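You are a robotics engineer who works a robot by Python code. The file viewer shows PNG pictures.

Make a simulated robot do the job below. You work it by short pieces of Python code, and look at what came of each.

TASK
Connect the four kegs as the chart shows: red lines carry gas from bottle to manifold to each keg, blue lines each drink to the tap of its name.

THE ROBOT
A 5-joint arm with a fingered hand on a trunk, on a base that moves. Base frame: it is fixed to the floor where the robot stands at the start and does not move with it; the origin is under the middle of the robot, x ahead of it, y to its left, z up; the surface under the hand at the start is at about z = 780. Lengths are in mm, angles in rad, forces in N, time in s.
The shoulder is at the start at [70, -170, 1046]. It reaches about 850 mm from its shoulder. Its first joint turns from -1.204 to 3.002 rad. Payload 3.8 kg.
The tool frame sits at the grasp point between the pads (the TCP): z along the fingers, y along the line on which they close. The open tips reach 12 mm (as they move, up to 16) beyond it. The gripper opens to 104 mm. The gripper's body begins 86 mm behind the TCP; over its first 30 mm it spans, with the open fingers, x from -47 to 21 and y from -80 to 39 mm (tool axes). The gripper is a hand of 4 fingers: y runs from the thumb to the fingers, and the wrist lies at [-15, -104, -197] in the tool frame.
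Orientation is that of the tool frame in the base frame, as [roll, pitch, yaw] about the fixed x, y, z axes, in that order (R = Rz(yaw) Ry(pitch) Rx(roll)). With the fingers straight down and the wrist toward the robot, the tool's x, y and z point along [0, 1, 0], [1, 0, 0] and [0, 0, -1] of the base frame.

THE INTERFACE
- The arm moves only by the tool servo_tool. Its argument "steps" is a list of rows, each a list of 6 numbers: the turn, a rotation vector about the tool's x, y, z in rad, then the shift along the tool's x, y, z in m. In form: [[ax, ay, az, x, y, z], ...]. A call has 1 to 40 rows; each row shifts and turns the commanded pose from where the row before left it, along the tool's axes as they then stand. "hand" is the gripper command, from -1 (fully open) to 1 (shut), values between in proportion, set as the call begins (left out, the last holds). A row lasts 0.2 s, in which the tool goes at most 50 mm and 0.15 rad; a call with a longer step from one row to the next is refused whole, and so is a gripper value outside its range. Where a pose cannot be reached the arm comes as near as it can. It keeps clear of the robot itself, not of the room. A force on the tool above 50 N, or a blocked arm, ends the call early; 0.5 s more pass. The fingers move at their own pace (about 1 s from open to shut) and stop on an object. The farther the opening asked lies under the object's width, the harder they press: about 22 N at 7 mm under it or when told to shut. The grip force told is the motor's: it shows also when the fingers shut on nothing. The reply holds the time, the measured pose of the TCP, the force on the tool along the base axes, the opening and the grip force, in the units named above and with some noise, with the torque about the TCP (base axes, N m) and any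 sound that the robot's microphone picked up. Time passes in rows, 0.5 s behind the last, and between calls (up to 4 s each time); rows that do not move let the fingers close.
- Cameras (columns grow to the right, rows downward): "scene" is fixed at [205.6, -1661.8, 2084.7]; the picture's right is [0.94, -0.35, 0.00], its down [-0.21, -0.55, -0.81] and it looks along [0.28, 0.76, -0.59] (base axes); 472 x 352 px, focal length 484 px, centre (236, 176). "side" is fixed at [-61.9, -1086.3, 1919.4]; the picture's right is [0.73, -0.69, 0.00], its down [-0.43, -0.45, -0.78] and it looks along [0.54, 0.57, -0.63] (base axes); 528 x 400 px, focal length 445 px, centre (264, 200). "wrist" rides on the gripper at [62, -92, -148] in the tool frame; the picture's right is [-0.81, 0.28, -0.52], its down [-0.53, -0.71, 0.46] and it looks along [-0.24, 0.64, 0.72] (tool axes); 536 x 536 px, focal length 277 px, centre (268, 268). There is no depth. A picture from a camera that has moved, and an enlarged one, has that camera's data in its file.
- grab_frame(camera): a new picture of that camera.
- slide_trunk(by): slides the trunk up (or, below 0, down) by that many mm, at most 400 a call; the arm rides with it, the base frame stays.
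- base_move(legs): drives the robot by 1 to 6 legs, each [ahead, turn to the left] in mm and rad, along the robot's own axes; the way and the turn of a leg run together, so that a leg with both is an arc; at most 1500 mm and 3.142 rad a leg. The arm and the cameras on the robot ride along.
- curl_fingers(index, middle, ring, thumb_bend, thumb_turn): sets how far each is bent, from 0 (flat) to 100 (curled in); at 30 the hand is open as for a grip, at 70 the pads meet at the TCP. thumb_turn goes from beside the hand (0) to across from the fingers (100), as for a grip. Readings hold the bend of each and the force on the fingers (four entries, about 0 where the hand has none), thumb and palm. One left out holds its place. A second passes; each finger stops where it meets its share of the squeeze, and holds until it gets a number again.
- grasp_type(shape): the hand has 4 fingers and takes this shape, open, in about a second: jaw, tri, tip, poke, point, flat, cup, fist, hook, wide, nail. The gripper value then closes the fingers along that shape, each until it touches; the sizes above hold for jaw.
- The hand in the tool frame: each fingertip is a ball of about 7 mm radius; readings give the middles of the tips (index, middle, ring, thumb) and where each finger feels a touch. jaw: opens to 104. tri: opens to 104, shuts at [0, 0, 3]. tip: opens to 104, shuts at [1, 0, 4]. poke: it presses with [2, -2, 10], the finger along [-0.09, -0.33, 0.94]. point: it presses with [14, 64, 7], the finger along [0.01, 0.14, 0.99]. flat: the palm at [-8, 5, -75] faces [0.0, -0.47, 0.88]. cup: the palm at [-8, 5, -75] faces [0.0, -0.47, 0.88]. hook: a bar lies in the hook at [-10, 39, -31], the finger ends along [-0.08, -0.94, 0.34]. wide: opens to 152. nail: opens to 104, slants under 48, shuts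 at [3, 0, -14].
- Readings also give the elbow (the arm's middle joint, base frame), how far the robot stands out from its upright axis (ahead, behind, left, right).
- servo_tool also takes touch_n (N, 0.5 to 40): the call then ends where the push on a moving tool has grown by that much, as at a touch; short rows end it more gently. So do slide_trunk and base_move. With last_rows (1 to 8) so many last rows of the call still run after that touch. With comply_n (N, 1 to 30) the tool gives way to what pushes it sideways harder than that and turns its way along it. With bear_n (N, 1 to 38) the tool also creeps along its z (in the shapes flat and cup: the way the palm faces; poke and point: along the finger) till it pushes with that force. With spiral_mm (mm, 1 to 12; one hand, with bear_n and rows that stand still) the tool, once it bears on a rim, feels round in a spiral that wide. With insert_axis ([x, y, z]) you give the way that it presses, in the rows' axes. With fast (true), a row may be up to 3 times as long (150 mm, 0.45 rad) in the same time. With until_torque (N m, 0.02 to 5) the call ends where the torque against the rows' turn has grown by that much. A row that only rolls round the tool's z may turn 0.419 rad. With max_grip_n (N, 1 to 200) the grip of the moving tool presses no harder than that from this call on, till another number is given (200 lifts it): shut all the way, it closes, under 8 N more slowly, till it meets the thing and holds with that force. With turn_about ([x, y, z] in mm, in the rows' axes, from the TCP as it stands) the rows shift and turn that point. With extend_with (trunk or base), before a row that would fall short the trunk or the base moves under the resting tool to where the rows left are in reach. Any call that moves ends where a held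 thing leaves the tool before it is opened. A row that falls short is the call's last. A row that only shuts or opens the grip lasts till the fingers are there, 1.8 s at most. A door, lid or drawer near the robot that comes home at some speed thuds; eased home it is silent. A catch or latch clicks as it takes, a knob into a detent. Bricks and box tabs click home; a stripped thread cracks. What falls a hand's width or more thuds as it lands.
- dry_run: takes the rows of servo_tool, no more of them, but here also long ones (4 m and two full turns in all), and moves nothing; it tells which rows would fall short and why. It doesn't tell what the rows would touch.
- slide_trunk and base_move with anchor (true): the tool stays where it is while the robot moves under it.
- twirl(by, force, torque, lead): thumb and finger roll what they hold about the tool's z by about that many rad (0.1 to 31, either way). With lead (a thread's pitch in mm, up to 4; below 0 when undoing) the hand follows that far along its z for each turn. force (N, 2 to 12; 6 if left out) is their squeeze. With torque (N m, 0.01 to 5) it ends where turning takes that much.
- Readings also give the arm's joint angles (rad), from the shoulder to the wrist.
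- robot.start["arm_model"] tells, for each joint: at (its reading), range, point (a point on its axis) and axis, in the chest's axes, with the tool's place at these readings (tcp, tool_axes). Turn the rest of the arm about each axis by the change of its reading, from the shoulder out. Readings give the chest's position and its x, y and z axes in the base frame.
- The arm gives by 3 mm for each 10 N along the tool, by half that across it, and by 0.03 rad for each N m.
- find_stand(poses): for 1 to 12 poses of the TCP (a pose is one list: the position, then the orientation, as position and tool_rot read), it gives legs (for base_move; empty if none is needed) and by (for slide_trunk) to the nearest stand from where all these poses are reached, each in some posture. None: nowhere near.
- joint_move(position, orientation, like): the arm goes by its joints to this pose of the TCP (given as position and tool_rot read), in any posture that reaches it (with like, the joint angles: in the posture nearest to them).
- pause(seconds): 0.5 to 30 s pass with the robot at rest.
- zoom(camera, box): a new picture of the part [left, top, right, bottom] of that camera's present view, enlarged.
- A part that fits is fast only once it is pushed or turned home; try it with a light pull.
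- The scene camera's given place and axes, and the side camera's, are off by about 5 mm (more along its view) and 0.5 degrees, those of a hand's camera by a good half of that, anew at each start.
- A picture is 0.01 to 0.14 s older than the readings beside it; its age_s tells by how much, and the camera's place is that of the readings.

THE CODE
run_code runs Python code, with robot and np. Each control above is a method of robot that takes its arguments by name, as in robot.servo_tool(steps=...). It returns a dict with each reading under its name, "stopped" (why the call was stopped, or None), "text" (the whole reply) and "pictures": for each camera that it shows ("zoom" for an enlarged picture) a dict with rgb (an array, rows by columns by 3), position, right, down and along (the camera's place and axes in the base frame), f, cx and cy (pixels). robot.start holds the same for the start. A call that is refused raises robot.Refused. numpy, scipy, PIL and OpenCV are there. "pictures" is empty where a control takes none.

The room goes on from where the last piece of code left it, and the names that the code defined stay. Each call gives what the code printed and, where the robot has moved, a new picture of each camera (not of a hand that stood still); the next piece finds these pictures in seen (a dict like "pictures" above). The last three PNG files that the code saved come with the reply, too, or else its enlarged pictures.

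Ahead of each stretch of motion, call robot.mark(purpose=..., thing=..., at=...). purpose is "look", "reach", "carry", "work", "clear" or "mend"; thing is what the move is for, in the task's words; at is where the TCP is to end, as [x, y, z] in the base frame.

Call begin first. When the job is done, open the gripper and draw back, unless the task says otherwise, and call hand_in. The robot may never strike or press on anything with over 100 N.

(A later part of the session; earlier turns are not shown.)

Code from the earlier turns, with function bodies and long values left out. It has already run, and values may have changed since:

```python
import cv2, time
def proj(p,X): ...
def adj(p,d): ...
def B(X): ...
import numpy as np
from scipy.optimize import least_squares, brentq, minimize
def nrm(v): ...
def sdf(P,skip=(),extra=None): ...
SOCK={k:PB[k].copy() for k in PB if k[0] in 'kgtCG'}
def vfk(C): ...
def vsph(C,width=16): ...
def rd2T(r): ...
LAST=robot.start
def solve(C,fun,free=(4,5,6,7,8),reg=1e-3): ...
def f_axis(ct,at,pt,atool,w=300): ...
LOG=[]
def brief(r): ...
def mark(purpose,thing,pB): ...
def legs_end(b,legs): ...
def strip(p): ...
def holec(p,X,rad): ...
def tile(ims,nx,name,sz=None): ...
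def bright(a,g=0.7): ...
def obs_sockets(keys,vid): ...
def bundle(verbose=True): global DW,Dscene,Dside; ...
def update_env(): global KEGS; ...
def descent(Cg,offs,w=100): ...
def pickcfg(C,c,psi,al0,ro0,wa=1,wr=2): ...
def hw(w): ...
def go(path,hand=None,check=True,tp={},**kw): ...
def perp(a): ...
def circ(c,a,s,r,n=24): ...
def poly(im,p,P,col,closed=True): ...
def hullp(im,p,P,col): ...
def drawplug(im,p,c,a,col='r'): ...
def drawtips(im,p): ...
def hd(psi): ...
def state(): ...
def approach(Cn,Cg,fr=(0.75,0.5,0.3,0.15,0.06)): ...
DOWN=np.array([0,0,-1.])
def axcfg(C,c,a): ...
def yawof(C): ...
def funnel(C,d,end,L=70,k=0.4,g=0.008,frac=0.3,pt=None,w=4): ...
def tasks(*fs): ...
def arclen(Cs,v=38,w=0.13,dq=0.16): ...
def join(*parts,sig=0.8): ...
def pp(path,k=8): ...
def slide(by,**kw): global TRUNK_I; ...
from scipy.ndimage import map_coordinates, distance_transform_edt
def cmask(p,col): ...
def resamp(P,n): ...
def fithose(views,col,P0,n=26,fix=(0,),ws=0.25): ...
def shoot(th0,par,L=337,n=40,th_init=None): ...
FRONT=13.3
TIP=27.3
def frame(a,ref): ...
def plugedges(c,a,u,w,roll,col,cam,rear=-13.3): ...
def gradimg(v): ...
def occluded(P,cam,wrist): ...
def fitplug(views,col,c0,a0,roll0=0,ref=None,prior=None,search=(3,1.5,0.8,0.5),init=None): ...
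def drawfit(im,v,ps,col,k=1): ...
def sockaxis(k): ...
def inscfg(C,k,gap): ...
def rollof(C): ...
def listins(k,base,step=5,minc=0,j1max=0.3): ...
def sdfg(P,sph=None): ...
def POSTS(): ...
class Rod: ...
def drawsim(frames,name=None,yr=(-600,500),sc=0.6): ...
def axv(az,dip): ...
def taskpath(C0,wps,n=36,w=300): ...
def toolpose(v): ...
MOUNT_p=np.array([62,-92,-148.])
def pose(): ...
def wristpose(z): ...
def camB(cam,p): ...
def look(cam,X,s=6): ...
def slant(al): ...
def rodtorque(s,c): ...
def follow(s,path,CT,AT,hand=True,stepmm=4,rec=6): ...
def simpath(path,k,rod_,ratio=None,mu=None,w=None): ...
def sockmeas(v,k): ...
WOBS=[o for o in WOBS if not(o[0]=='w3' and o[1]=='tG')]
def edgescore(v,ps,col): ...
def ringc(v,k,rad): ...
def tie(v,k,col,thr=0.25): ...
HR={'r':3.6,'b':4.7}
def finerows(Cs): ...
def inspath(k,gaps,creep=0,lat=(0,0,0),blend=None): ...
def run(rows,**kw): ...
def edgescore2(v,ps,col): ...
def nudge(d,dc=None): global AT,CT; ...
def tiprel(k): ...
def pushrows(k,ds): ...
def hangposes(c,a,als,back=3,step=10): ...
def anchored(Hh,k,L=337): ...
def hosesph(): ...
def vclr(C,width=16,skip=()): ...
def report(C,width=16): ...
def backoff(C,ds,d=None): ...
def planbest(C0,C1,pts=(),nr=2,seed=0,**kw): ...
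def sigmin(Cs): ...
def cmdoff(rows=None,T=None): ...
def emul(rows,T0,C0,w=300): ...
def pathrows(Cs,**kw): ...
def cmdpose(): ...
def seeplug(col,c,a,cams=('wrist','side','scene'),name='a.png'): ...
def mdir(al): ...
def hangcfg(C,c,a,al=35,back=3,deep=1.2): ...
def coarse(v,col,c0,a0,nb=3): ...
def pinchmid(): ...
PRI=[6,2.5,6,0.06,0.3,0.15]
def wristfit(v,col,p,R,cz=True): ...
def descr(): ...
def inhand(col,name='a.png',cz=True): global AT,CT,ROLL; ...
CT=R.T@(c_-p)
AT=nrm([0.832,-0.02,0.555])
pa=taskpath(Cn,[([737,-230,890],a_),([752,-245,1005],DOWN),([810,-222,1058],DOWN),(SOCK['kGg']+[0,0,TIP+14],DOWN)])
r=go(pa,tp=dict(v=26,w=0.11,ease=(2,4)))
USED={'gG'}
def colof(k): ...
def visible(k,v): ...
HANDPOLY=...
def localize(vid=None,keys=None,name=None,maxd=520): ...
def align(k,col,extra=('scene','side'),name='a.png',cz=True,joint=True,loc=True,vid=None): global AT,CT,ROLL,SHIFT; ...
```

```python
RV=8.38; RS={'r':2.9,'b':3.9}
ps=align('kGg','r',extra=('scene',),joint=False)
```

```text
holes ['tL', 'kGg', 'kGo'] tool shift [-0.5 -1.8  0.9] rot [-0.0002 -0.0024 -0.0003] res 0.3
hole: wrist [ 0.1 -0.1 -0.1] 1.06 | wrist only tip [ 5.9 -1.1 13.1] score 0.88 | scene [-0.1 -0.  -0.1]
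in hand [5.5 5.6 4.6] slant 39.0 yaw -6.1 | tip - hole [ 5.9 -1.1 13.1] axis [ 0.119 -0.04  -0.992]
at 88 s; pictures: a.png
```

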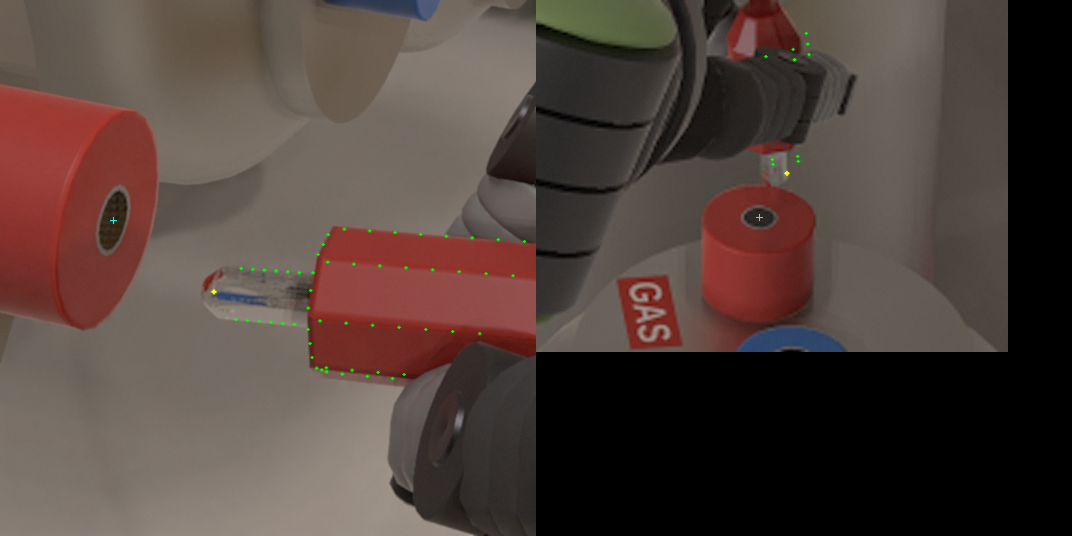

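```python
RV=8.5; RS={'r':2.95,'b':3.95}; PRI=[6,1.0,6,0.05,0.3,0.15]
def armocc(P,cam):
    C=state(); p,R,Ph,rh,nF,Pa,ra,Pb,rb=vsph(C,max(LAST['grip_width'],0)); S=np.vstack([np.c_[Pa[0],ra-8],np.c_[Ph[0],rh-2.0]])
    d=P-cam; L=np.linalg.norm(d,axis=1); d=d/L[:,None]; t=d@(S[:,:3]-cam).T
    dist=np.linalg.norm(cam+t[:,:,None]*d[:,None]-S[None,:,:3],axis=2)
    return ((dist<S[None,:,3])&(t<L[:,None]-3)).any(1)
def losprofile(fx,ps,los,col,ds):
    c,a,u,w,ro=ps; tot=np.zeros(len(ds)); n=0
    for v in fx:
        cam=v['position']; sd=nrm(np.cross(a,cam-c)); tw=nrm(np.cross(sd,a)); tw*=np.sign(tw@(cam-c)); gx,gy=gradimg(v); m=cv2.GaussianBlur(cmask(v,col).astype(np.float32),(0,0),1.5)
        E=[];IO=[]
        for g in (1,-1):
            for s in np.arange(15,25,1.5): E.append((c+s*a+g*RS[col]*sd,a))
            for s in np.arange(-12,13,3.): IO.append((c+s*a+g*7.0*sd,c+s*a+g*9.3*sd))
            for s,r_ in ((-15,7.4),(-18,5.9),(-24,2.9),(-27,2.9)): IO.append((c+s*a+g*(r_-1.1)*sd,c+s*a+g*(r_+1.2)*sd))
        P=np.array([e[0] for e in E]); ev=1 if (cam-c)@a>FRONT else 0
        hid=(P-c)@a<FRONT+8.2*abs(nrm(cam-c)@a)/np.sqrt(1-(nrm(cam-c)@a)**2)*(1-ev); P=P[~armocc(P,cam)&~hid]
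        IO=np.array(IO); IO=IO[~armocc(IO[:,0]+4*tw,cam)]; n+=len(P)+len(IO)
        uv=proj(v,c+a)-proj(v,c); nn=nrm([-uv[1],uv[0]])
        for i,d in enumerate(ds):
            if len(P):
                Q=proj(v,P+d*los)-0.5; G=np.stack([map_coordinates(gx[...,ch],[Q[:,1],Q[:,0]],order=1)*nn[0]+map_coordinates(gy[...,ch],[Q[:,1],Q[:,0]],order=1)*nn[1] for ch in range(3)],-1)
                tot[i]+=np.tanh(np.linalg.norm(G,axis=1)/0.35).sum()
            if len(IO):
                f=lambda X:map_coordinates(m,(proj(v,X+d*los)-0.5).T[::-1],order=1); tot[i]+=(f(IO[:,0])*(1-f(IO[:,1]))).sum()
    return tot,n
def drawsil(im,v,c,a,col):
    sd=nrm(np.cross(a,v['position']-c))
    for g in (1,-1):
        for s,r_ in [(s,RS[col]) for s in (15,18,21,24)]+[(s,8.2) for s in np.arange(-12,13,4.)]+[(-18,5.9),(-24,2.9)]:
            X=proj(v,c+s*a+g*r_*sd); cv2.circle(im,(int((X[0]-0.5)*16),int((X[1]-0.5)*16)),16,(0,255,0),-1,cv2.LINE_AA,4)
    X=proj(v,c+TIP*a); cv2.circle(im,(int((X[0]-0.5)*16),int((X[1]-0.5)*16)),28,(255,255,0),-1,cv2.LINE_AA,4)
def align(k,col,extra=('scene','side'),name='a.png',cz=True,loc=True,vid=None):
    global CT,AT,ROLL,SHIFT,AV
    x0=np.zeros(6); sh0=np.zeros(3)
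    if loc: x0,sh0=localize(vid)
    p,R=pose(); tip=p+R@(CT+AT*TIP); cen=p+R@(CT+AT*2); gap=np.linalg.norm(cen-SOCK[k])
    s=float(np.clip(536/(277/185*(gap+20)),2.5,6)); v=look('wrist',(cen+SOCK[k])/2,s)
    fx=[look(cm,tip-sockaxis(k)*10,14) for cm in extra if not armocc(np.array([tip,tip-R@AT*8,cen-R@AT*14]),camB(cm,robot.start['pictures'][cm])['position']).all()]
    SHIFT=sh0; v['position']=v['position']+SHIFT
    v,sh,sc=tie(v,k,col,0.4); msg='hole: wrist %s %.2f'%(None if sh is None else sh.round(1),sc)
    if sh is not None: SHIFT=SHIFT+sh
    p=p+SHIFT; los=nrm(CT-MOUNT_p); CT=CT+los*(pinchmid()+0.3-CT[1])/los[1]
    (ps,x,sd,cost),c0,a0=wristfit(v,col,p,R,cz)
    msg+=' | wrist only tip %s score %.2f'%((ps[0]+TIP*ps[1]-SOCK[k]).round(1),edgescore(v,ps,col))
    for i,f in enumerate(fx):
        f2,sh2,sc=tie(f,k,col,0.55)
        if sh2 is not None and np.linalg.norm(sh2)<1.5: fx[i]=f2
    los=nrm(ps[0]+15*ps[1]-v['position']); ds=np.arange(-6,6.1,0.25); pr,n=losprofile(fx,ps,los,col,ds); d=ds[(pr-0.5*(ds/2.2)**2).argmax()] if n else 0
    msg+=' | depth by %d points: %+.1f'%(n,d)+' profile '+' '.join('%.0f'%t for t in pr[::4]); ps=(ps[0]+d*los,)+ps[1:]
    CT=R.T@(ps[0]-p); AT=R.T@ps[1]; ROLL=ps[4]; print(msg)
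    print(descr(),'mid %.1f'%pinchmid(),'| tip - hole',(ps[0]+TIP*ps[1]-SOCK[k]).round(1),'axis',ps[1].round(3))
    ims=[]; AV=[v]+fx
    for v_ in AV:
        im=bright(v_['rgb']); drawfit(im,v_,ps,col) if v_ is v else drawsil(im,v_,ps[0],ps[1],col)
        u,w=proj(v_,SOCK[k]); cv2.drawMarker(im,(int(u),int(w)),(0,255,255),cv2.MARKER_CROSS,7,1); ims.append(im)
    if name: tile(ims,len(ims),name)
    return ps
ps=align('kGg','r')
```

```text
holes ['tL', 'kGg', 'kGo'] tool shift [-0.5 -1.7  0.8] rot [-0.0003 -0.0025 -0.0002] res 0.3
hole: wrist [ 0.1 -0.1 -0.1] 1.08 | wrist only tip [ 3.3 -5.3 14.5] score 0.90 | depth by 15 points: -1.5 profile 3 4 4 10 13 13 9 8 7 5 3 2 1
in hand [ 6.7  2.  -0.8] slant 38.1 yaw -5.6 mid 1.8 | tip - hole [ 2.5 -6.5 14.9] axis [ 0.102 -0.039 -0.994]
at 88 s; pictures: a.png
```

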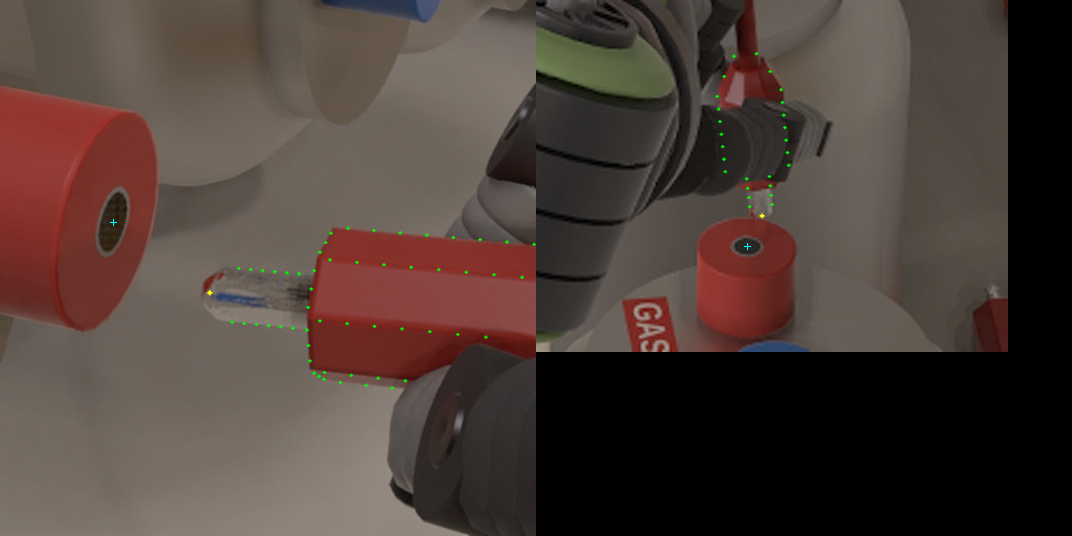

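```python
PRI=[6,0.5,6,0.05,0.3,0.15]
NAMES={'CO2':'CO2 bottle outlet','GASIN':'manifold GAS IN'}
for c_,n_ in zip('LCGT',('LAGER','CIDER','GINGER','TONIC')):
    NAMES['g'+c_]=n_+' gas outlet'; NAMES['t'+c_]=n_+' TAP'; NAMES['k%sg'%c_]=n_+' keg GAS post'; NAMES['k%so'%c_]=n_+' keg OUT post'
def axial(k,r=None):
    r=r or LAST; return float(B(r.get('mean force',r['ft_force']))@sockaxis(k))
def depth(k): return float(tiprel(k)[0]@sockaxis(k))
def closeup(k,name='a.png'):
    X=SOCK[k]-sockaxis(k)*10; tile([bright(look('wrist',X,5)['rgb']),bright(look('scene',X,14)['rgb']),bright(look('side',X,14)['rgb'])],3,name)
def enter(k,creep=0,lat=(0,0,0)):
    g=-depth(k); n=max(2,int(np.ceil((g-3)/3.5))); gaps=list(np.linspace(g,3,n+1)[1:])+[1,-1,-3,-5,-7]
    path=inspath(k,gaps,creep,lat,blend=n); mark('work','press the plug into the '+NAMES[k],vfk(path[-1])[0][0]+7*sockaxis(k))
    r=run(finerows(path),touch_n=6); print('depth %.1f'%depth(k),tiprel(k)); return depth(k)>4 and (not r['stopped'] or depth(k)>5)
def seat(k,more=18,tn=22):
    r=run(pushrows(k,np.arange(2,more+0.1,2.)),touch_n=tn); print('depth %.1f push %.1f heard'%(depth(k),-axial(k)),r.get('heard')); return r.get('heard')
def tug(k):
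    f=max(-axial(k),0); mark('work','light pull on the plug in the '+NAMES[k],pose()[0]-4*sockaxis(k))
    r=run(pushrows(k,-np.arange(1.5,f/1.5+7,1.5)),touch_n=f+5); print('pull %.1f depth %.1f'%(axial(k),depth(k)),r['stopped'] and r['stopped'][:20]); return r
if enter('kGg'):
    if seat('kGg'): tug('kGg')
closeup('kGg')
```

```text
t 90.4 stop None | p [ 847.9 -184.6 1017.5] F [0.4 0.8 3.8] T [0.03, -0.04, -0.01] w 11.5 gf 22.3 | base [142.   60.7] 31.45 h 1271.7 q [-0.515  1.573  1.108  0.995  0.236] | model err [ 1.4 -0.2 -0.7] [ 0.002 -0.    -0.002]
    {'touch': [[2.6, 8.6, 1.7], None, None, [-0.2, -5.0, 0.6]], "joints allow a turn about the tool's z of": [0.0, -0.349]}
depth 4.9 (array([ 0.8,  0.8, -4.9]), array([ 0.007,  0.005, -1.   ]))
t 92.6 stop None | p [ 847.9 -184.5 1003.8] F [ 6.6  0.4 15. ] T [0.13, -0.04, -0.03] w 11.0 gf 22.0 | base [141.5  60.9] 31.45 h 1272.1 q [-0.513  1.539  1.14   0.916  0.234] | model err [ 0.3 -0.1  0.6] [-0.001 -0.003  0.001]
    {'touch': [[2.6, 8.0, 0.3], None, None, [-4.9, -3.0, -3.7]], "joints allow a turn about the tool's z of": [0.0, 0.0]}
depth 19.8 push 15.0 heard None
at 93 s; pictures: scene, wrist, side, a.png
```

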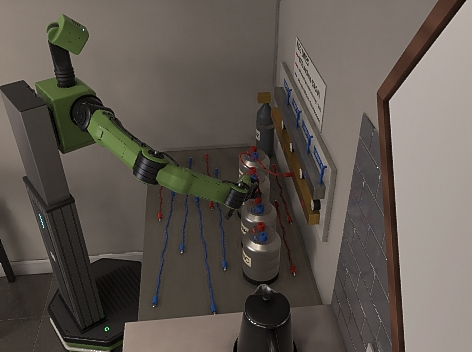

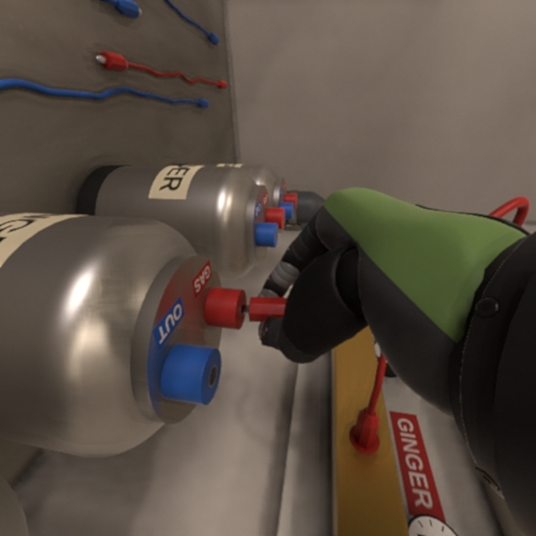

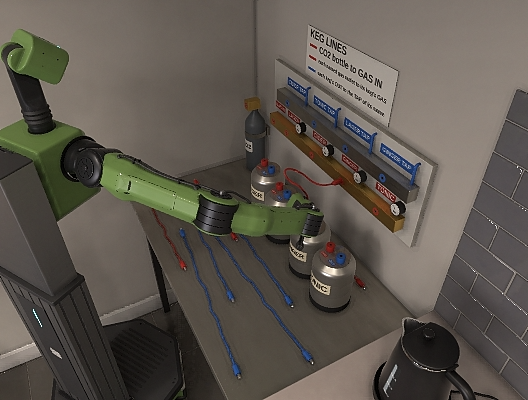

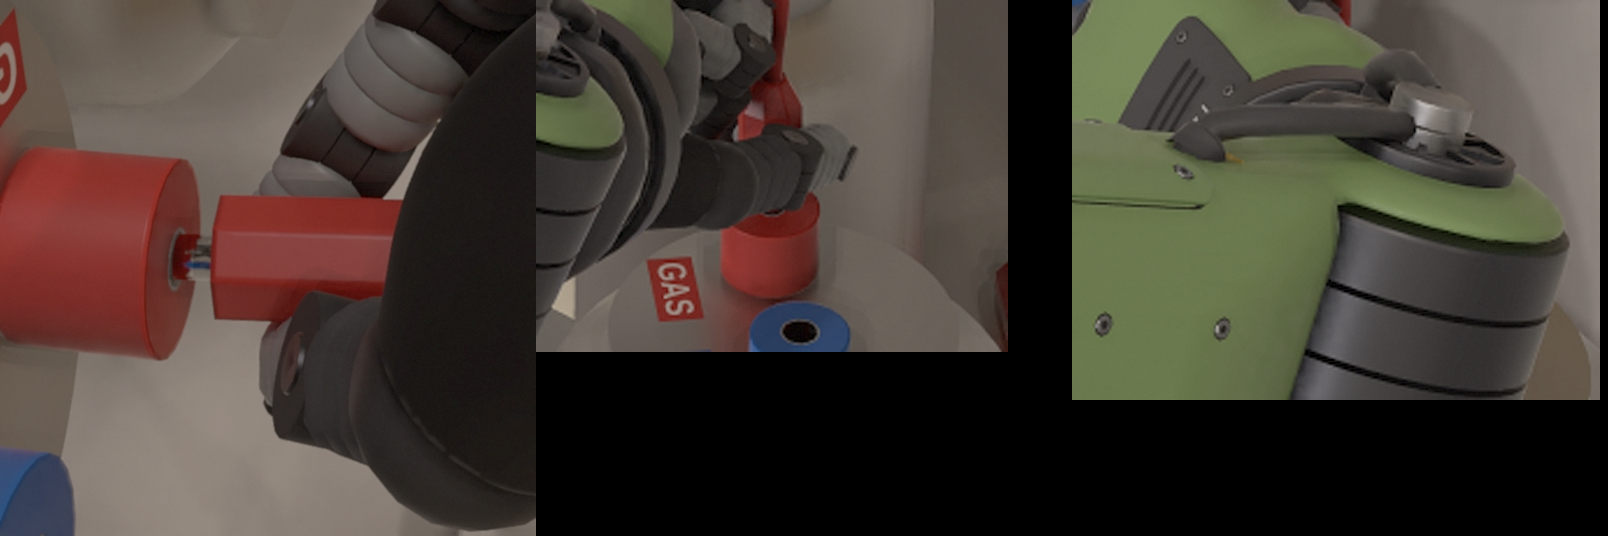

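```python
USED.add('kGg'); x,sh=localize(); SHIFT=sh; p,R=pose(); p=p+sh
c0=SOCK['kGg']+[0,0,FRONT+5]; print('expected in tool',(R.T@(c0-p)).round(1),(R.T@DOWN).round(2))
CT=R.T@(c0-p); AT=R.T@DOWN
v=look('wrist',c0,5); v['position']=v['position']+sh; (ps,x_,sd,cost),_,_=wristfit(v,'r',p,R,False); print(ps[0]-SOCK['kGg'],ps[1],edgescore(v,ps,'r'))
im=bright(v['rgb']); drawfit(im,v,ps,'r'); drawtips(im,v); tile([im],1,'a.png'); print(LAST['fingertips'],LAST['finger forces'],LAST['bend'])
```

```text
holes ['kGo'] tool shift [0.5 0.1 1.9] rot [ 0.0003 -0.0004 -0.0001] res 0.1
expected in tool [ 1.   1.1 -9.4] [ 0.79 -0.1   0.61]
[-1.61767486 -0.45584457 18.26857775] [ 0.08115687  0.01186188 -0.99663075] 0.6758793510226536
[[3.0, 11.5, 2.9], [-8.1, -1.2, -59.2], [-25.6, -5.8, -64.8], [-7.3, -5.4, -0.1]] [15.5, 0.1, 0.0, 0.1, 17.6, 0.0] [68.0, 100.0, 100.0, 68.0, 100.0]
at 93 s; pictures: a.png
```

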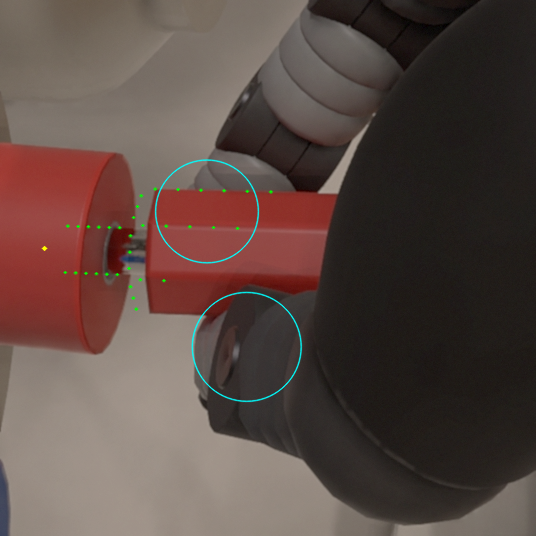

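```python
mark('mend','grip the plug in the GINGER keg GAS post anew',p)
r=run(pushrows('kGg',[-3,-6]))
r=run([[0]*6],hand=hw(28))
x,sh=localize(); SHIFT=sh
c_,a_=seeplug('r',SOCK['kGg']+[0,0,FRONT+5],DOWN,cams=('wrist','scene'))
```

```text
t 93.5 stop None | p [ 848.2 -183.2 1004.9] F [6.5 2.4 3.9] T [0.06, -0.06, -0.06] w 11.2 gf 22.2 | base [144.4  61.1] 31.45 h 1271.2 q [-0.517  1.548  1.134  0.934  0.239] | model err [-1.   0.8  0.2] [ 0.    -0.002  0.002]
    {'touch': [[3.2, 10.1, 0.5], None, None, [-3.5, -3.1, -4.1]], "joints allow a turn about the tool's z of": [0.0, 0.0]}
t 95.7 stop None | p [ 848.5 -185.6 1005.9] F [-1.5 -0.9 -1.1] T [0.05, -0.06, -0.03] w 28.4 gf 0.0 | base [143.   59.9] 31.43 h 1271.9 q [-0.513  1.545  1.134  0.934  0.237] | model err [ 0.4 -0.5 -0.1] [ 0.    -0.     0.003]
    {'mean force': [0.43, -0.53, -0.96], "joints allow a turn about the tool's z of": [0.0, -0.349]}
holes ['kGo'] tool shift [ 0.8 -0.5  0.9] rot [ 0.0001 -0.0003 -0.0003] res 0.0
plug at [ 842.7 -184.8 1010.2] axis [ 0.028  0.037 -0.999] heading 53.1 dip 87.3 mask fit [ 842.9 -183.7 1012.1]
at 96 s; pictures: scene, wrist, side, a.png
```

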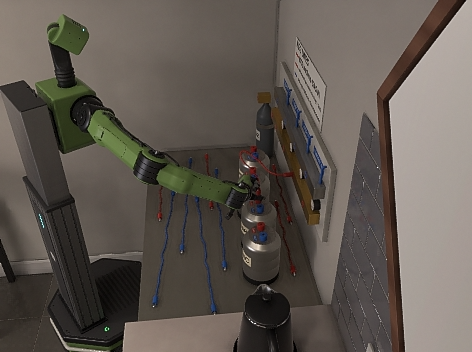

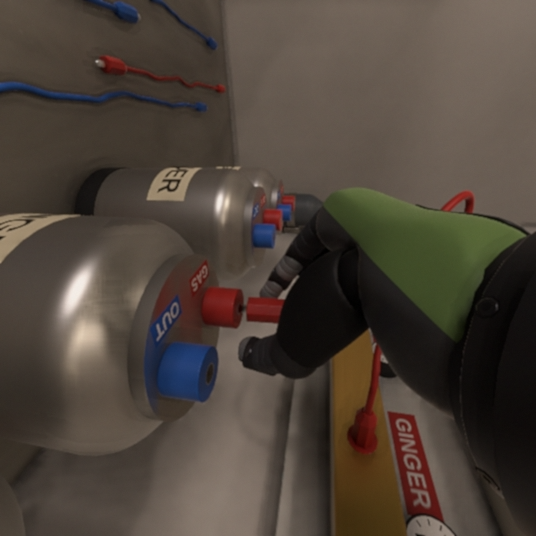

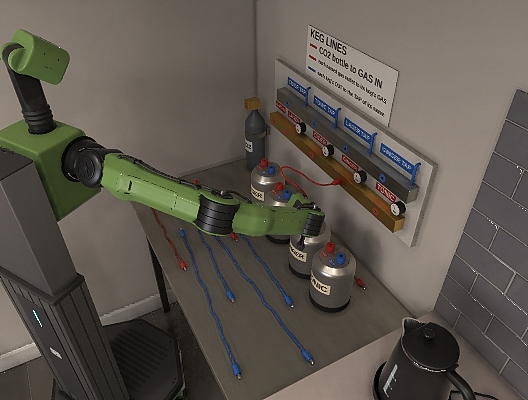

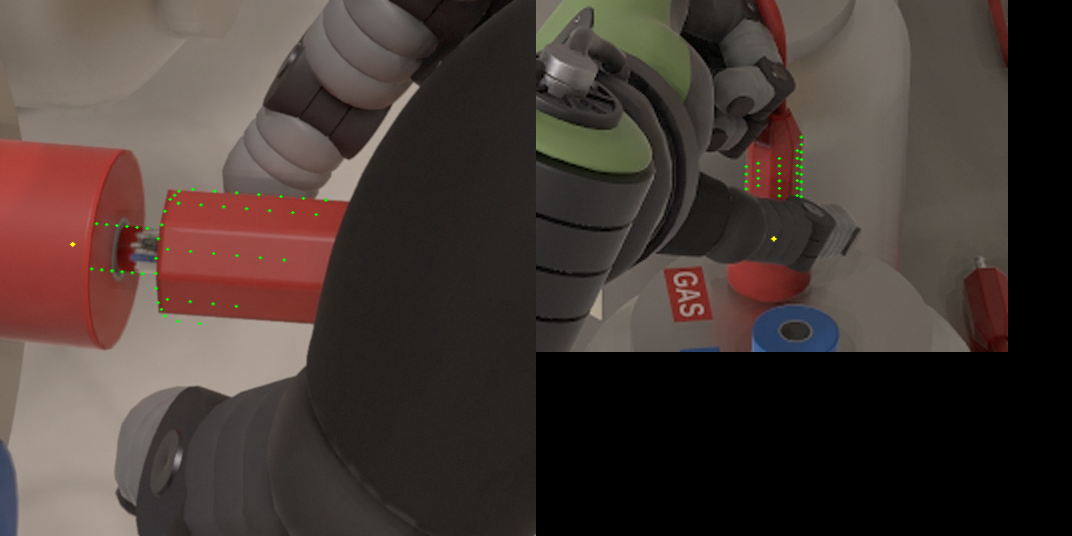

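```python
Cn=state(); pf=vfk(Cn)[0][0]; off=pose()[0]+SHIFT-pf
c0=np.r_[SOCK['kGg'][:2],1010.2]
Cr,e_=hangcfg(Cn,c0-off,DOWN,al=35,back=7,deep=0); print(e_,report(Cr,28))
r=go(np.array([Cn,Cr]),tp=dict(v=6,w=0.05))
r=run([[0]*6],hand=1); GRIP_I=len(LOG)-1; print(r['finger forces'],r['fingertips'])
p,R=pose(); CT=R.T@(c0-p-SHIFT); AT=R.T@DOWN; print(descr())
mark('work','press the plug into the GINGER keg GAS post',p-[0,0,6])
if seat('kGg',more=16,tn=22): tug('kGg')
print(LAST['fingertips'])
closeup('kGg')
```

```text
0.0001776686256537309 fing 37@0 hand 75@0 arm 121@0 body 295@0 self 274@0 cam 90@0 hose 99@0 jlim 0.59
t 97.3 stop None | p [ 839.4 -188.8 1018.8] F [-0.7 -0.8  0.6] T [0.02, -0.01, 0.0] w 28.4 gf 0.1 | base [143.2  60.1] 31.44 h 1271.9 q [-0.56   1.602  1.082  1.077  0.091] | model err [ 1.1 -0.9  0.3] [ 0.    -0.003  0.   ]
    {"joints allow a turn about the tool's z of": [0.175, -0.175]}
   rows 6 miss [ 0.6 -1.7  0.2] [ 0.16  0.01 -0.19] dq [ 0.243  0.    -0.002 -0.004  0.003  0.003]
t 99.0 stop None | p [ 838.  -187.2 1017.4] F [ 0.5  0.  -0.2] T [-0.01, -0.02, -0.01] w 13.7 gf 22.3 | base [143.4  60.3] 31.45 h 1271.9 q [-0.559  1.602  1.082  1.075  0.093] | model err [-1.1  0.6 -1.3] [-0.002  0.002  0.   ]
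    {'mean force': [0.08, 0.06, 0.19], 'touch': [[0.7, 9.9, 3.6], None, None, [-0.3, -7.1, 3.1]], "joints allow a turn about the tool's z of": [0.175, -0.175]}
[19.0, 0.0, 0.0, 0.0, 19.4, 0.0] [[0.9, 13.0, 3.7], [-9.3, -3.3, -51.1], [-24.9, -6.7, -59.2], [-0.1, -12.4, 2.1]]
in hand [5.6 0.1 7.2] slant 35.1 yaw -0.2
t 100.8 stop None | p [ 837.9 -184.4 1010.8] F [-0.6 -1.5 19.2] T [0.15, 0.01, -0.05] w 10.8 gf 22.1 | base [138.5  60.4] 31.44 h 1273.1 q [-0.557  1.578  1.114  1.009  0.082] | model err [2.  1.5 2.3] [-0.002 -0.004 -0.001]
    {'touch': [[0.2, 8.8, 3.4], None, None, [-7.0, -6.7, 2.2]], "joints allow a turn about the tool's z of": [0.175, -0.175]}
depth 18.6 push 19.2 heard None
[[0.9, 13.0, 3.7], [-8.8, -2.3, -59.1], [-24.8, -4.5, -65.8], [-7.0, -11.4, 2.1]]
at 101 s; pictures: scene, wrist, side, a.png
```

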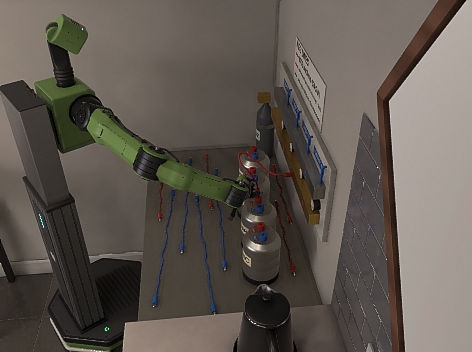

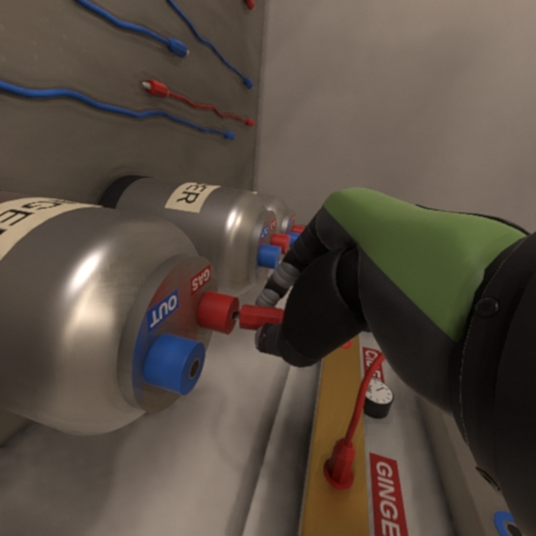

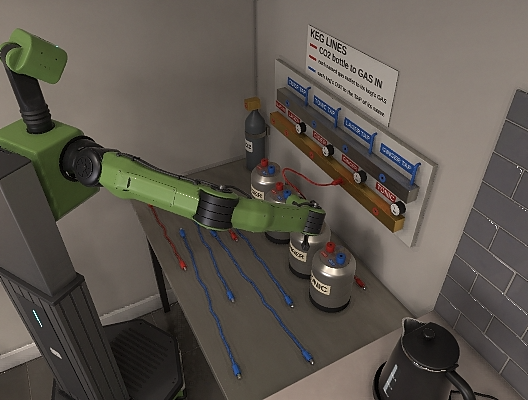

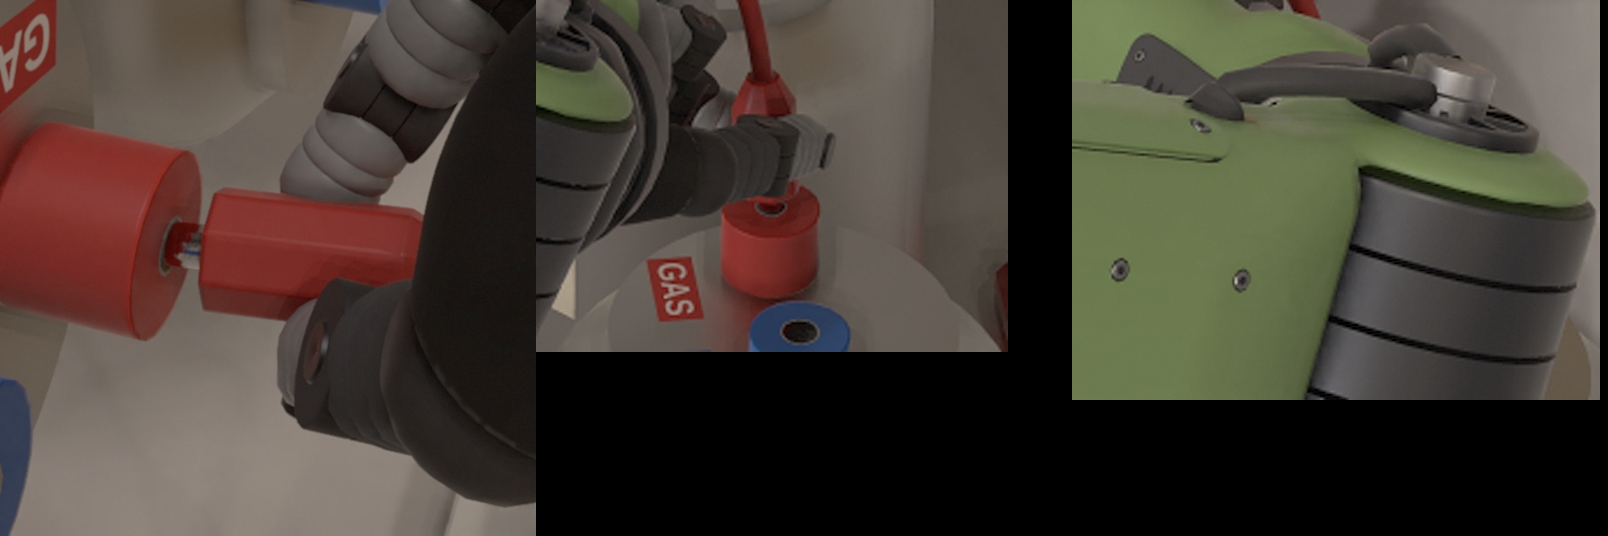

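```python
r=run(pushrows('kGg',[1.5,3,4.5,6,7.5]),touch_n=10); print(r['fingertips'],r['finger forces'],r.get('heard'))
closeup('kGg')
```

```text
t 102.2 stop None | p [ 838.4 -185.6 1004.8] F [-0.6 -2.  23.9] T [0.19, -0.1, -0.08] w 10.8 gf 22.4 | base [138.8  62. ] 31.44 h 1271.1 q [-0.555  1.571  1.119  0.991  0.084] | model err [ 1.  -0.5  1. ] [-0.003 -0.005  0.001]
    {'touch': [[0.2, 9.6, 2.7], None, None, [-10.2, -5.8, 1.4]], "joints allow a turn about the tool's z of": [0.175, -0.175]}
[[1.7, 12.1, 3.5], [-8.8, -2.3, -59.1], [-24.8, -4.5, -65.8], [-11.8, -10.5, 1.2]] [19.7, 0.1, 0.0, 0.1, 23.6, 0.1] None
at 102 s; pictures: scene, wrist, side, a.png
```

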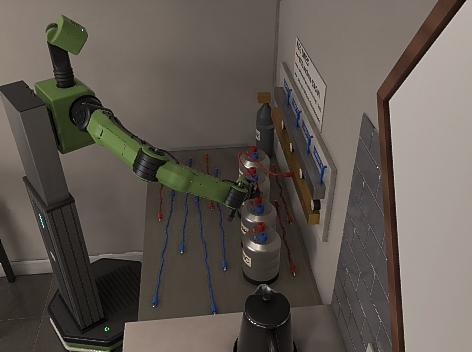

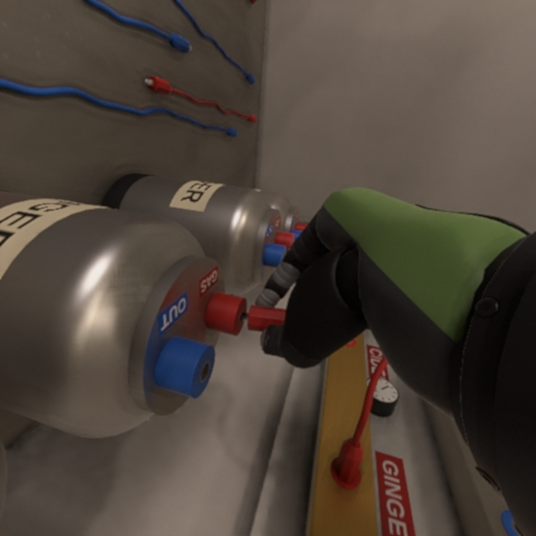

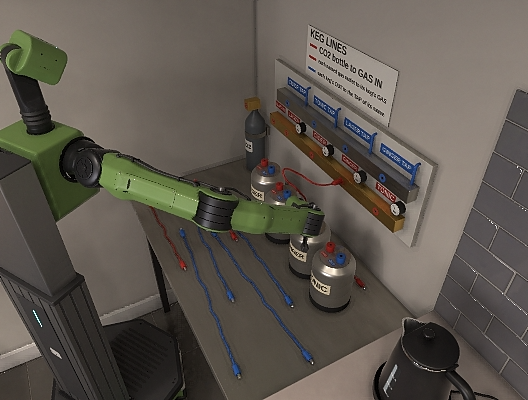

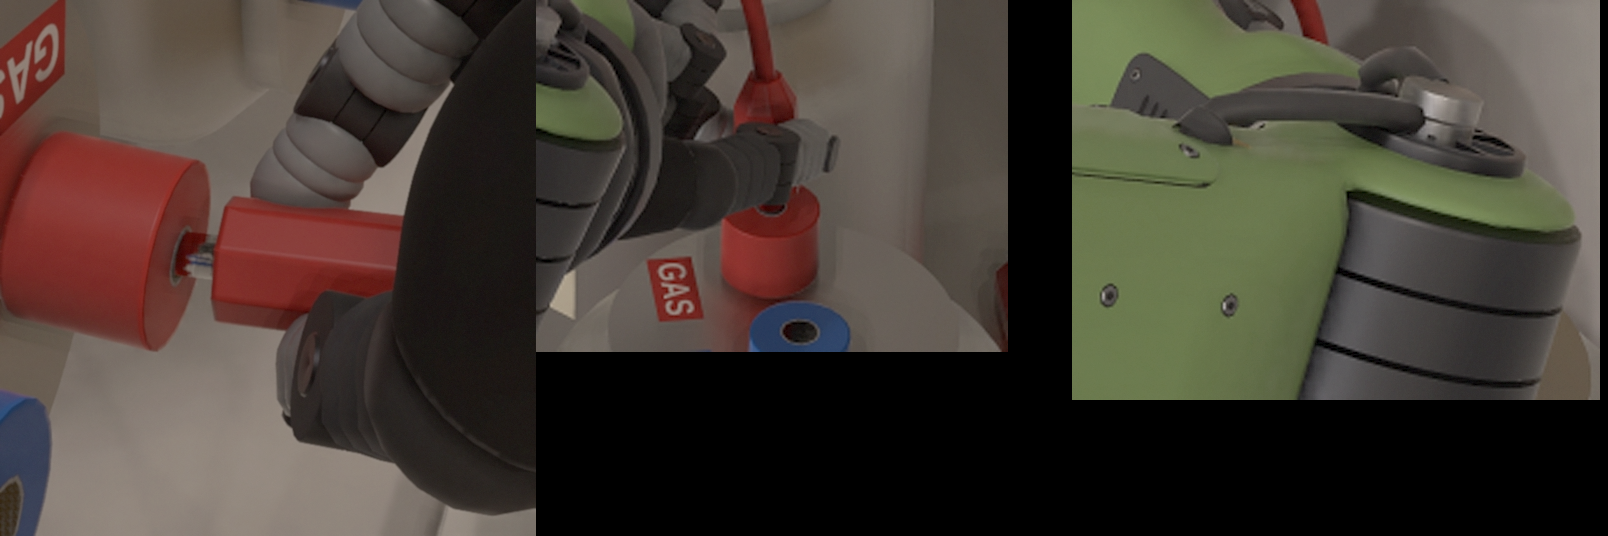

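```python
def holemoment(k,r=None):
    r=r or LAST; F=B(r.get('mean force',r['ft_force'])); T=B(r['ft_torque'])*1000; p,R=pose()
    M=T+np.cross(p+SHIFT-(SOCK[k]+4.5*sockaxis(k)),F); m=np.cross(sockaxis(k),R[:,1])
    return 'push %.1f side(y) %.1f side(m) %.1f | moment about m %.0f about y %.0f'%(-F@sockaxis(k),F@R[:,1],F@m,M@m,M@R[:,1])
print(holemoment('kGg'))
def pushrows(k,ds,ys=None):
    Cn=state(); pf,Rf=[x[0] for x in vfk(Cn)[:2]]; a=sockaxis(k); tt=CT+TIP*AT; out=[Cn]; ys=np.zeros(len(ds)) if ys is None else ys
    y=nrm(Rf[:,1]-(Rf[:,1]@a)*a)
    for d,s in zip(ds,ys): out.append(solve(out[-1],f_axis(pf+Rf@tt+a*d+y*s,Rf@AT,tt,AT))[0])
    return finerows(np.array(out))
mark('mend','grip the plug in the GINGER keg GAS post anew',pose()[0]+[0,0,13])
r=run(pushrows('kGg',[-4,-8,-11])); print(holemoment('kGg'),r['fingertips'])
r=run([[0]*6],hand=hw(24))
Cr,e_=hangcfg(state(),c0-(pose()[0]+SHIFT-vfk(state())[0][0]),DOWN,al=38,back=8,deep=0)
r=go(np.array([state(),Cr]),tp=dict(v=6,w=0.05))
r=run([[0]*6],hand=1); GRIP_I=len(LOG)-1; print(holemoment('kGg'),r['fingertips'])
p,R=pose(); CT=R.T@(c0-p-SHIFT); AT=R.T@DOWN; print(descr())
mark('work','press the plug into the GINGER keg GAS post',p-[0,0,6])
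r=run(pushrows('kGg',[2,4,6,8],[-0.7,-1.4,-2.1,-2.8])+[[0]*6]*2,touch_n=18); print(holemoment('kGg'),r['fingertips'],r['finger forces'],r.get('heard'))
closeup('kGg')
```

```text
push 23.9 side(y) -1.6 side(m) -1.4 | moment about m 200 about y -150
t 103.2 stop None | p [ 837.7 -186.3 1007.2] F [-0.3  1.9  2.8] T [0.1, 0.0, 0.0] w 10.7 gf 22.3 | base [143.5  60.8] 31.46 h 1271.7 q [-0.562  1.58   1.11   1.018  0.084] | model err [-1.7 -0.2  0.9] [-0.    -0.002  0.001]
    {'touch': [[0.5, 8.7, 3.6], None, None, [-8.9, -6.0, 1.4]], "joints allow a turn about the tool's z of": [0.175, -0.175]}
push 2.8 side(y) 1.8 side(m) 0.5 | moment about m 63 about y -1 [[1.7, 12.1, 3.5], [-8.8, -2.3, -59.1], [-24.8, -4.5, -65.8], [-8.9, -10.2, 1.2]]
t 104.5 stop None | p [ 839.  -187.7 1006.8] F [0.1 0.  0.2] T [0.01, 0.04, 0.02] w 25.0 gf 0.1 | base [143.2  60. ] 31.44 h 1272.0 q [-0.564  1.58   1.11   1.018  0.084] | model err [ 0.5 -0.2  1. ] [ 0.    -0.002 -0.   ]
    {'mean force': [-0.33, 0.31, 0.56], "joints allow a turn about the tool's z of": [0.175, -0.175]}
t 105.8 stop None | p [ 839.  -188.1 1018.8] F [-0.7  1.1 -0.4] T [0.02, -0.02, -0.01] w 25.2 gf 0.1 | base [143.3  59.7] 31.44 h 1269.7 q [-0.581  1.637  1.08   1.079  0.141] | model err [-0.  -0.3 -0.2] [0.001 0.001 0.001]
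    {"joints allow a turn about the tool's z of": [0.175, -0.175]}
   rows 4 miss [ 0.1 -1.  -0.8] [0.34 0.08 0.04] dq [-2.58   0.005 -0.001 -0.005  0.008  0.004]
t 107.0 stop None | p [ 839.7 -186.5 1017.3] F [0.1 0.1 0. ] T [0.03, 0.0, -0.01] w 10.8 gf 22.7 | base [143.3  59.9] 31.45 h 1269.7 q [-0.586  1.642  1.082  1.077  0.141] | model err [ 0.8  0.5 -1.2] [-0.    -0.001  0.001]
    {'mean force': [-0.56, 0.12, -0.21], 'touch': [[1.5, 7.8, 4.1], None, None, [-0.2, -7.8, 3.3]], "joints allow a turn about the tool's z of": [0.175, -0.175]}
push -0.2 side(y) 0.2 side(m) -0.5 | moment about m 21 about y -24 [[0.8, 12.5, 4.0], [-7.7, -3.9, -49.8], [-24.7, -7.0, -57.9], [0.2, -13.0, 2.6]]
in hand [ 6.2 -0.4  6.9] slant 38.1 yaw -0.0
t 108.5 stop None | p [ 839.1 -187.6 1015.8] F [-1.6  2.7 12. ] T [0.14, 0.0, 0.0] w 7.6 gf 22.1 | base [141.3  61.6] 31.46 h 1269.3 q [-0.578  1.623  1.089  1.047  0.143] | model err [ 0.2 -0.2  2.7] [ 0.002 -0.001  0.001]
    {'mean force': [-0.52, 3.59, 11.28], 'touch': [[1.3, 8.3, 4.2], None, None, [0.3, -7.4, 1.2]], "joints allow a turn about the tool's z of": [0.175, -0.175]}
push 11.3 side(y) 3.7 side(m) 0.2 | moment about m 13 about y -6 [[1.5, 12.1, 5.2], [-8.0, -2.3, -58.8], [-26.0, -4.8, -66.0], [-0.3, -11.7, 1.8]] [24.6, 0.0, 0.0, 0.0, 21.3, 0.1] None
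at 108 s; pictures: scene, wrist, side, a.png
```

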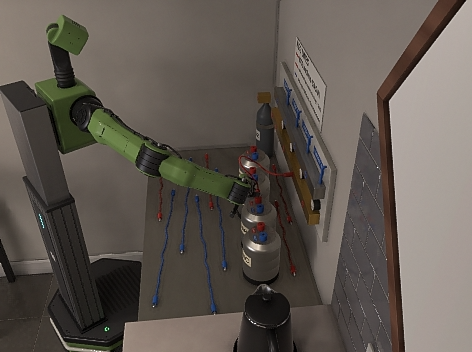

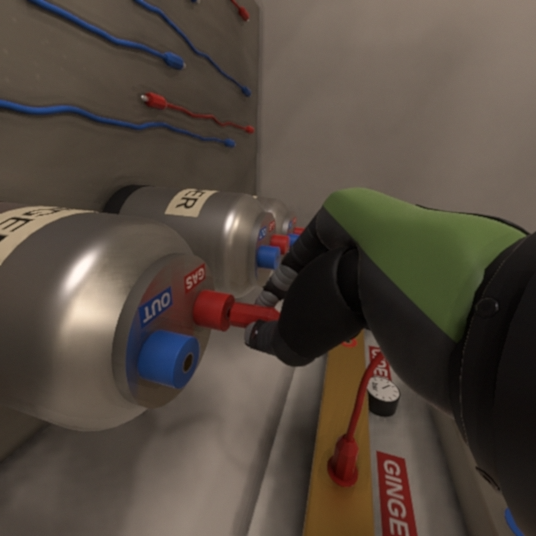

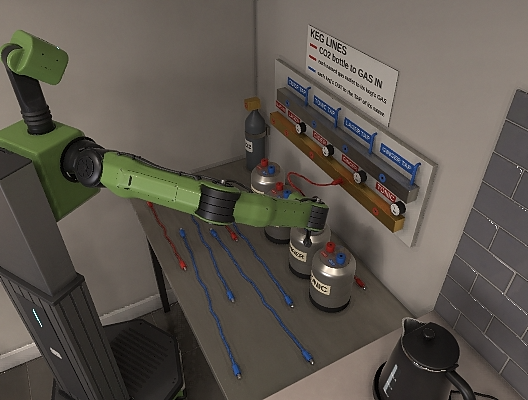

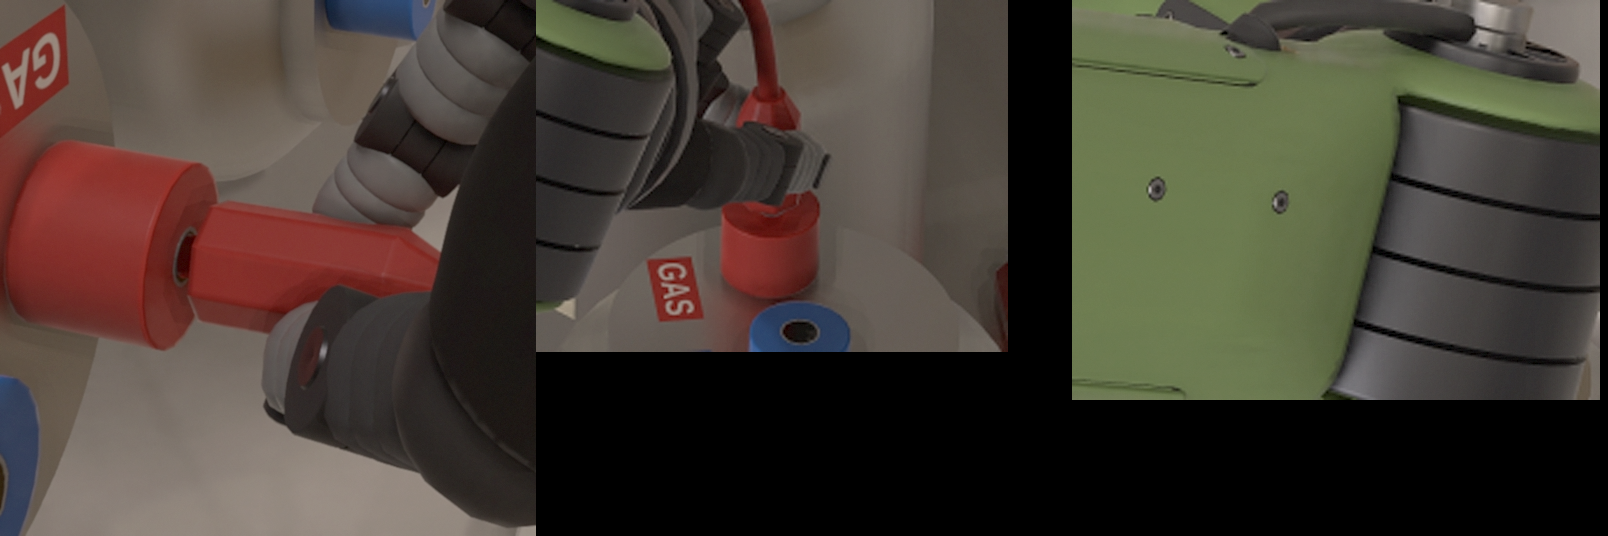

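```python
import inspect,time
mark('work','press the plug home in the '+NAMES['kGg'],pose()[0]+4*sockaxis('kGg'))
r=run(pushrows('kGg',[1.5,3,4.5,6],[-0.4,-0.8,-1.2,-1.6]),touch_n=12)
print(r.get('heard'),holemoment('kGg'),depth('kGg'))
closeup('kGg')
```

```text
t 109.5 stop None | p [ 839.6 -188.5 1010.9] F [-0.5  4.  11.2] T [0.17, 0.0, -0.01] w 7.5 gf 22.2 | base [141.1  62. ] 31.45 h 1269.3 q [-0.579  1.616  1.098  1.023  0.147] | model err [ 0.  -0.8  2.1] [-0.    -0.004  0.   ]
    {'touch': [[1.1, 9.1, 5.7], None, None, [-1.5, -6.9, 2.4]], "joints allow a turn about the tool's z of": [0.0, -0.175], 'heard': 'snap'}
snap push 11.2 side(y) 3.9 side(m) 1.2 | moment about m 44 about y 10 17.0
at 110 s; pictures: scene, wrist, side, a.png
```

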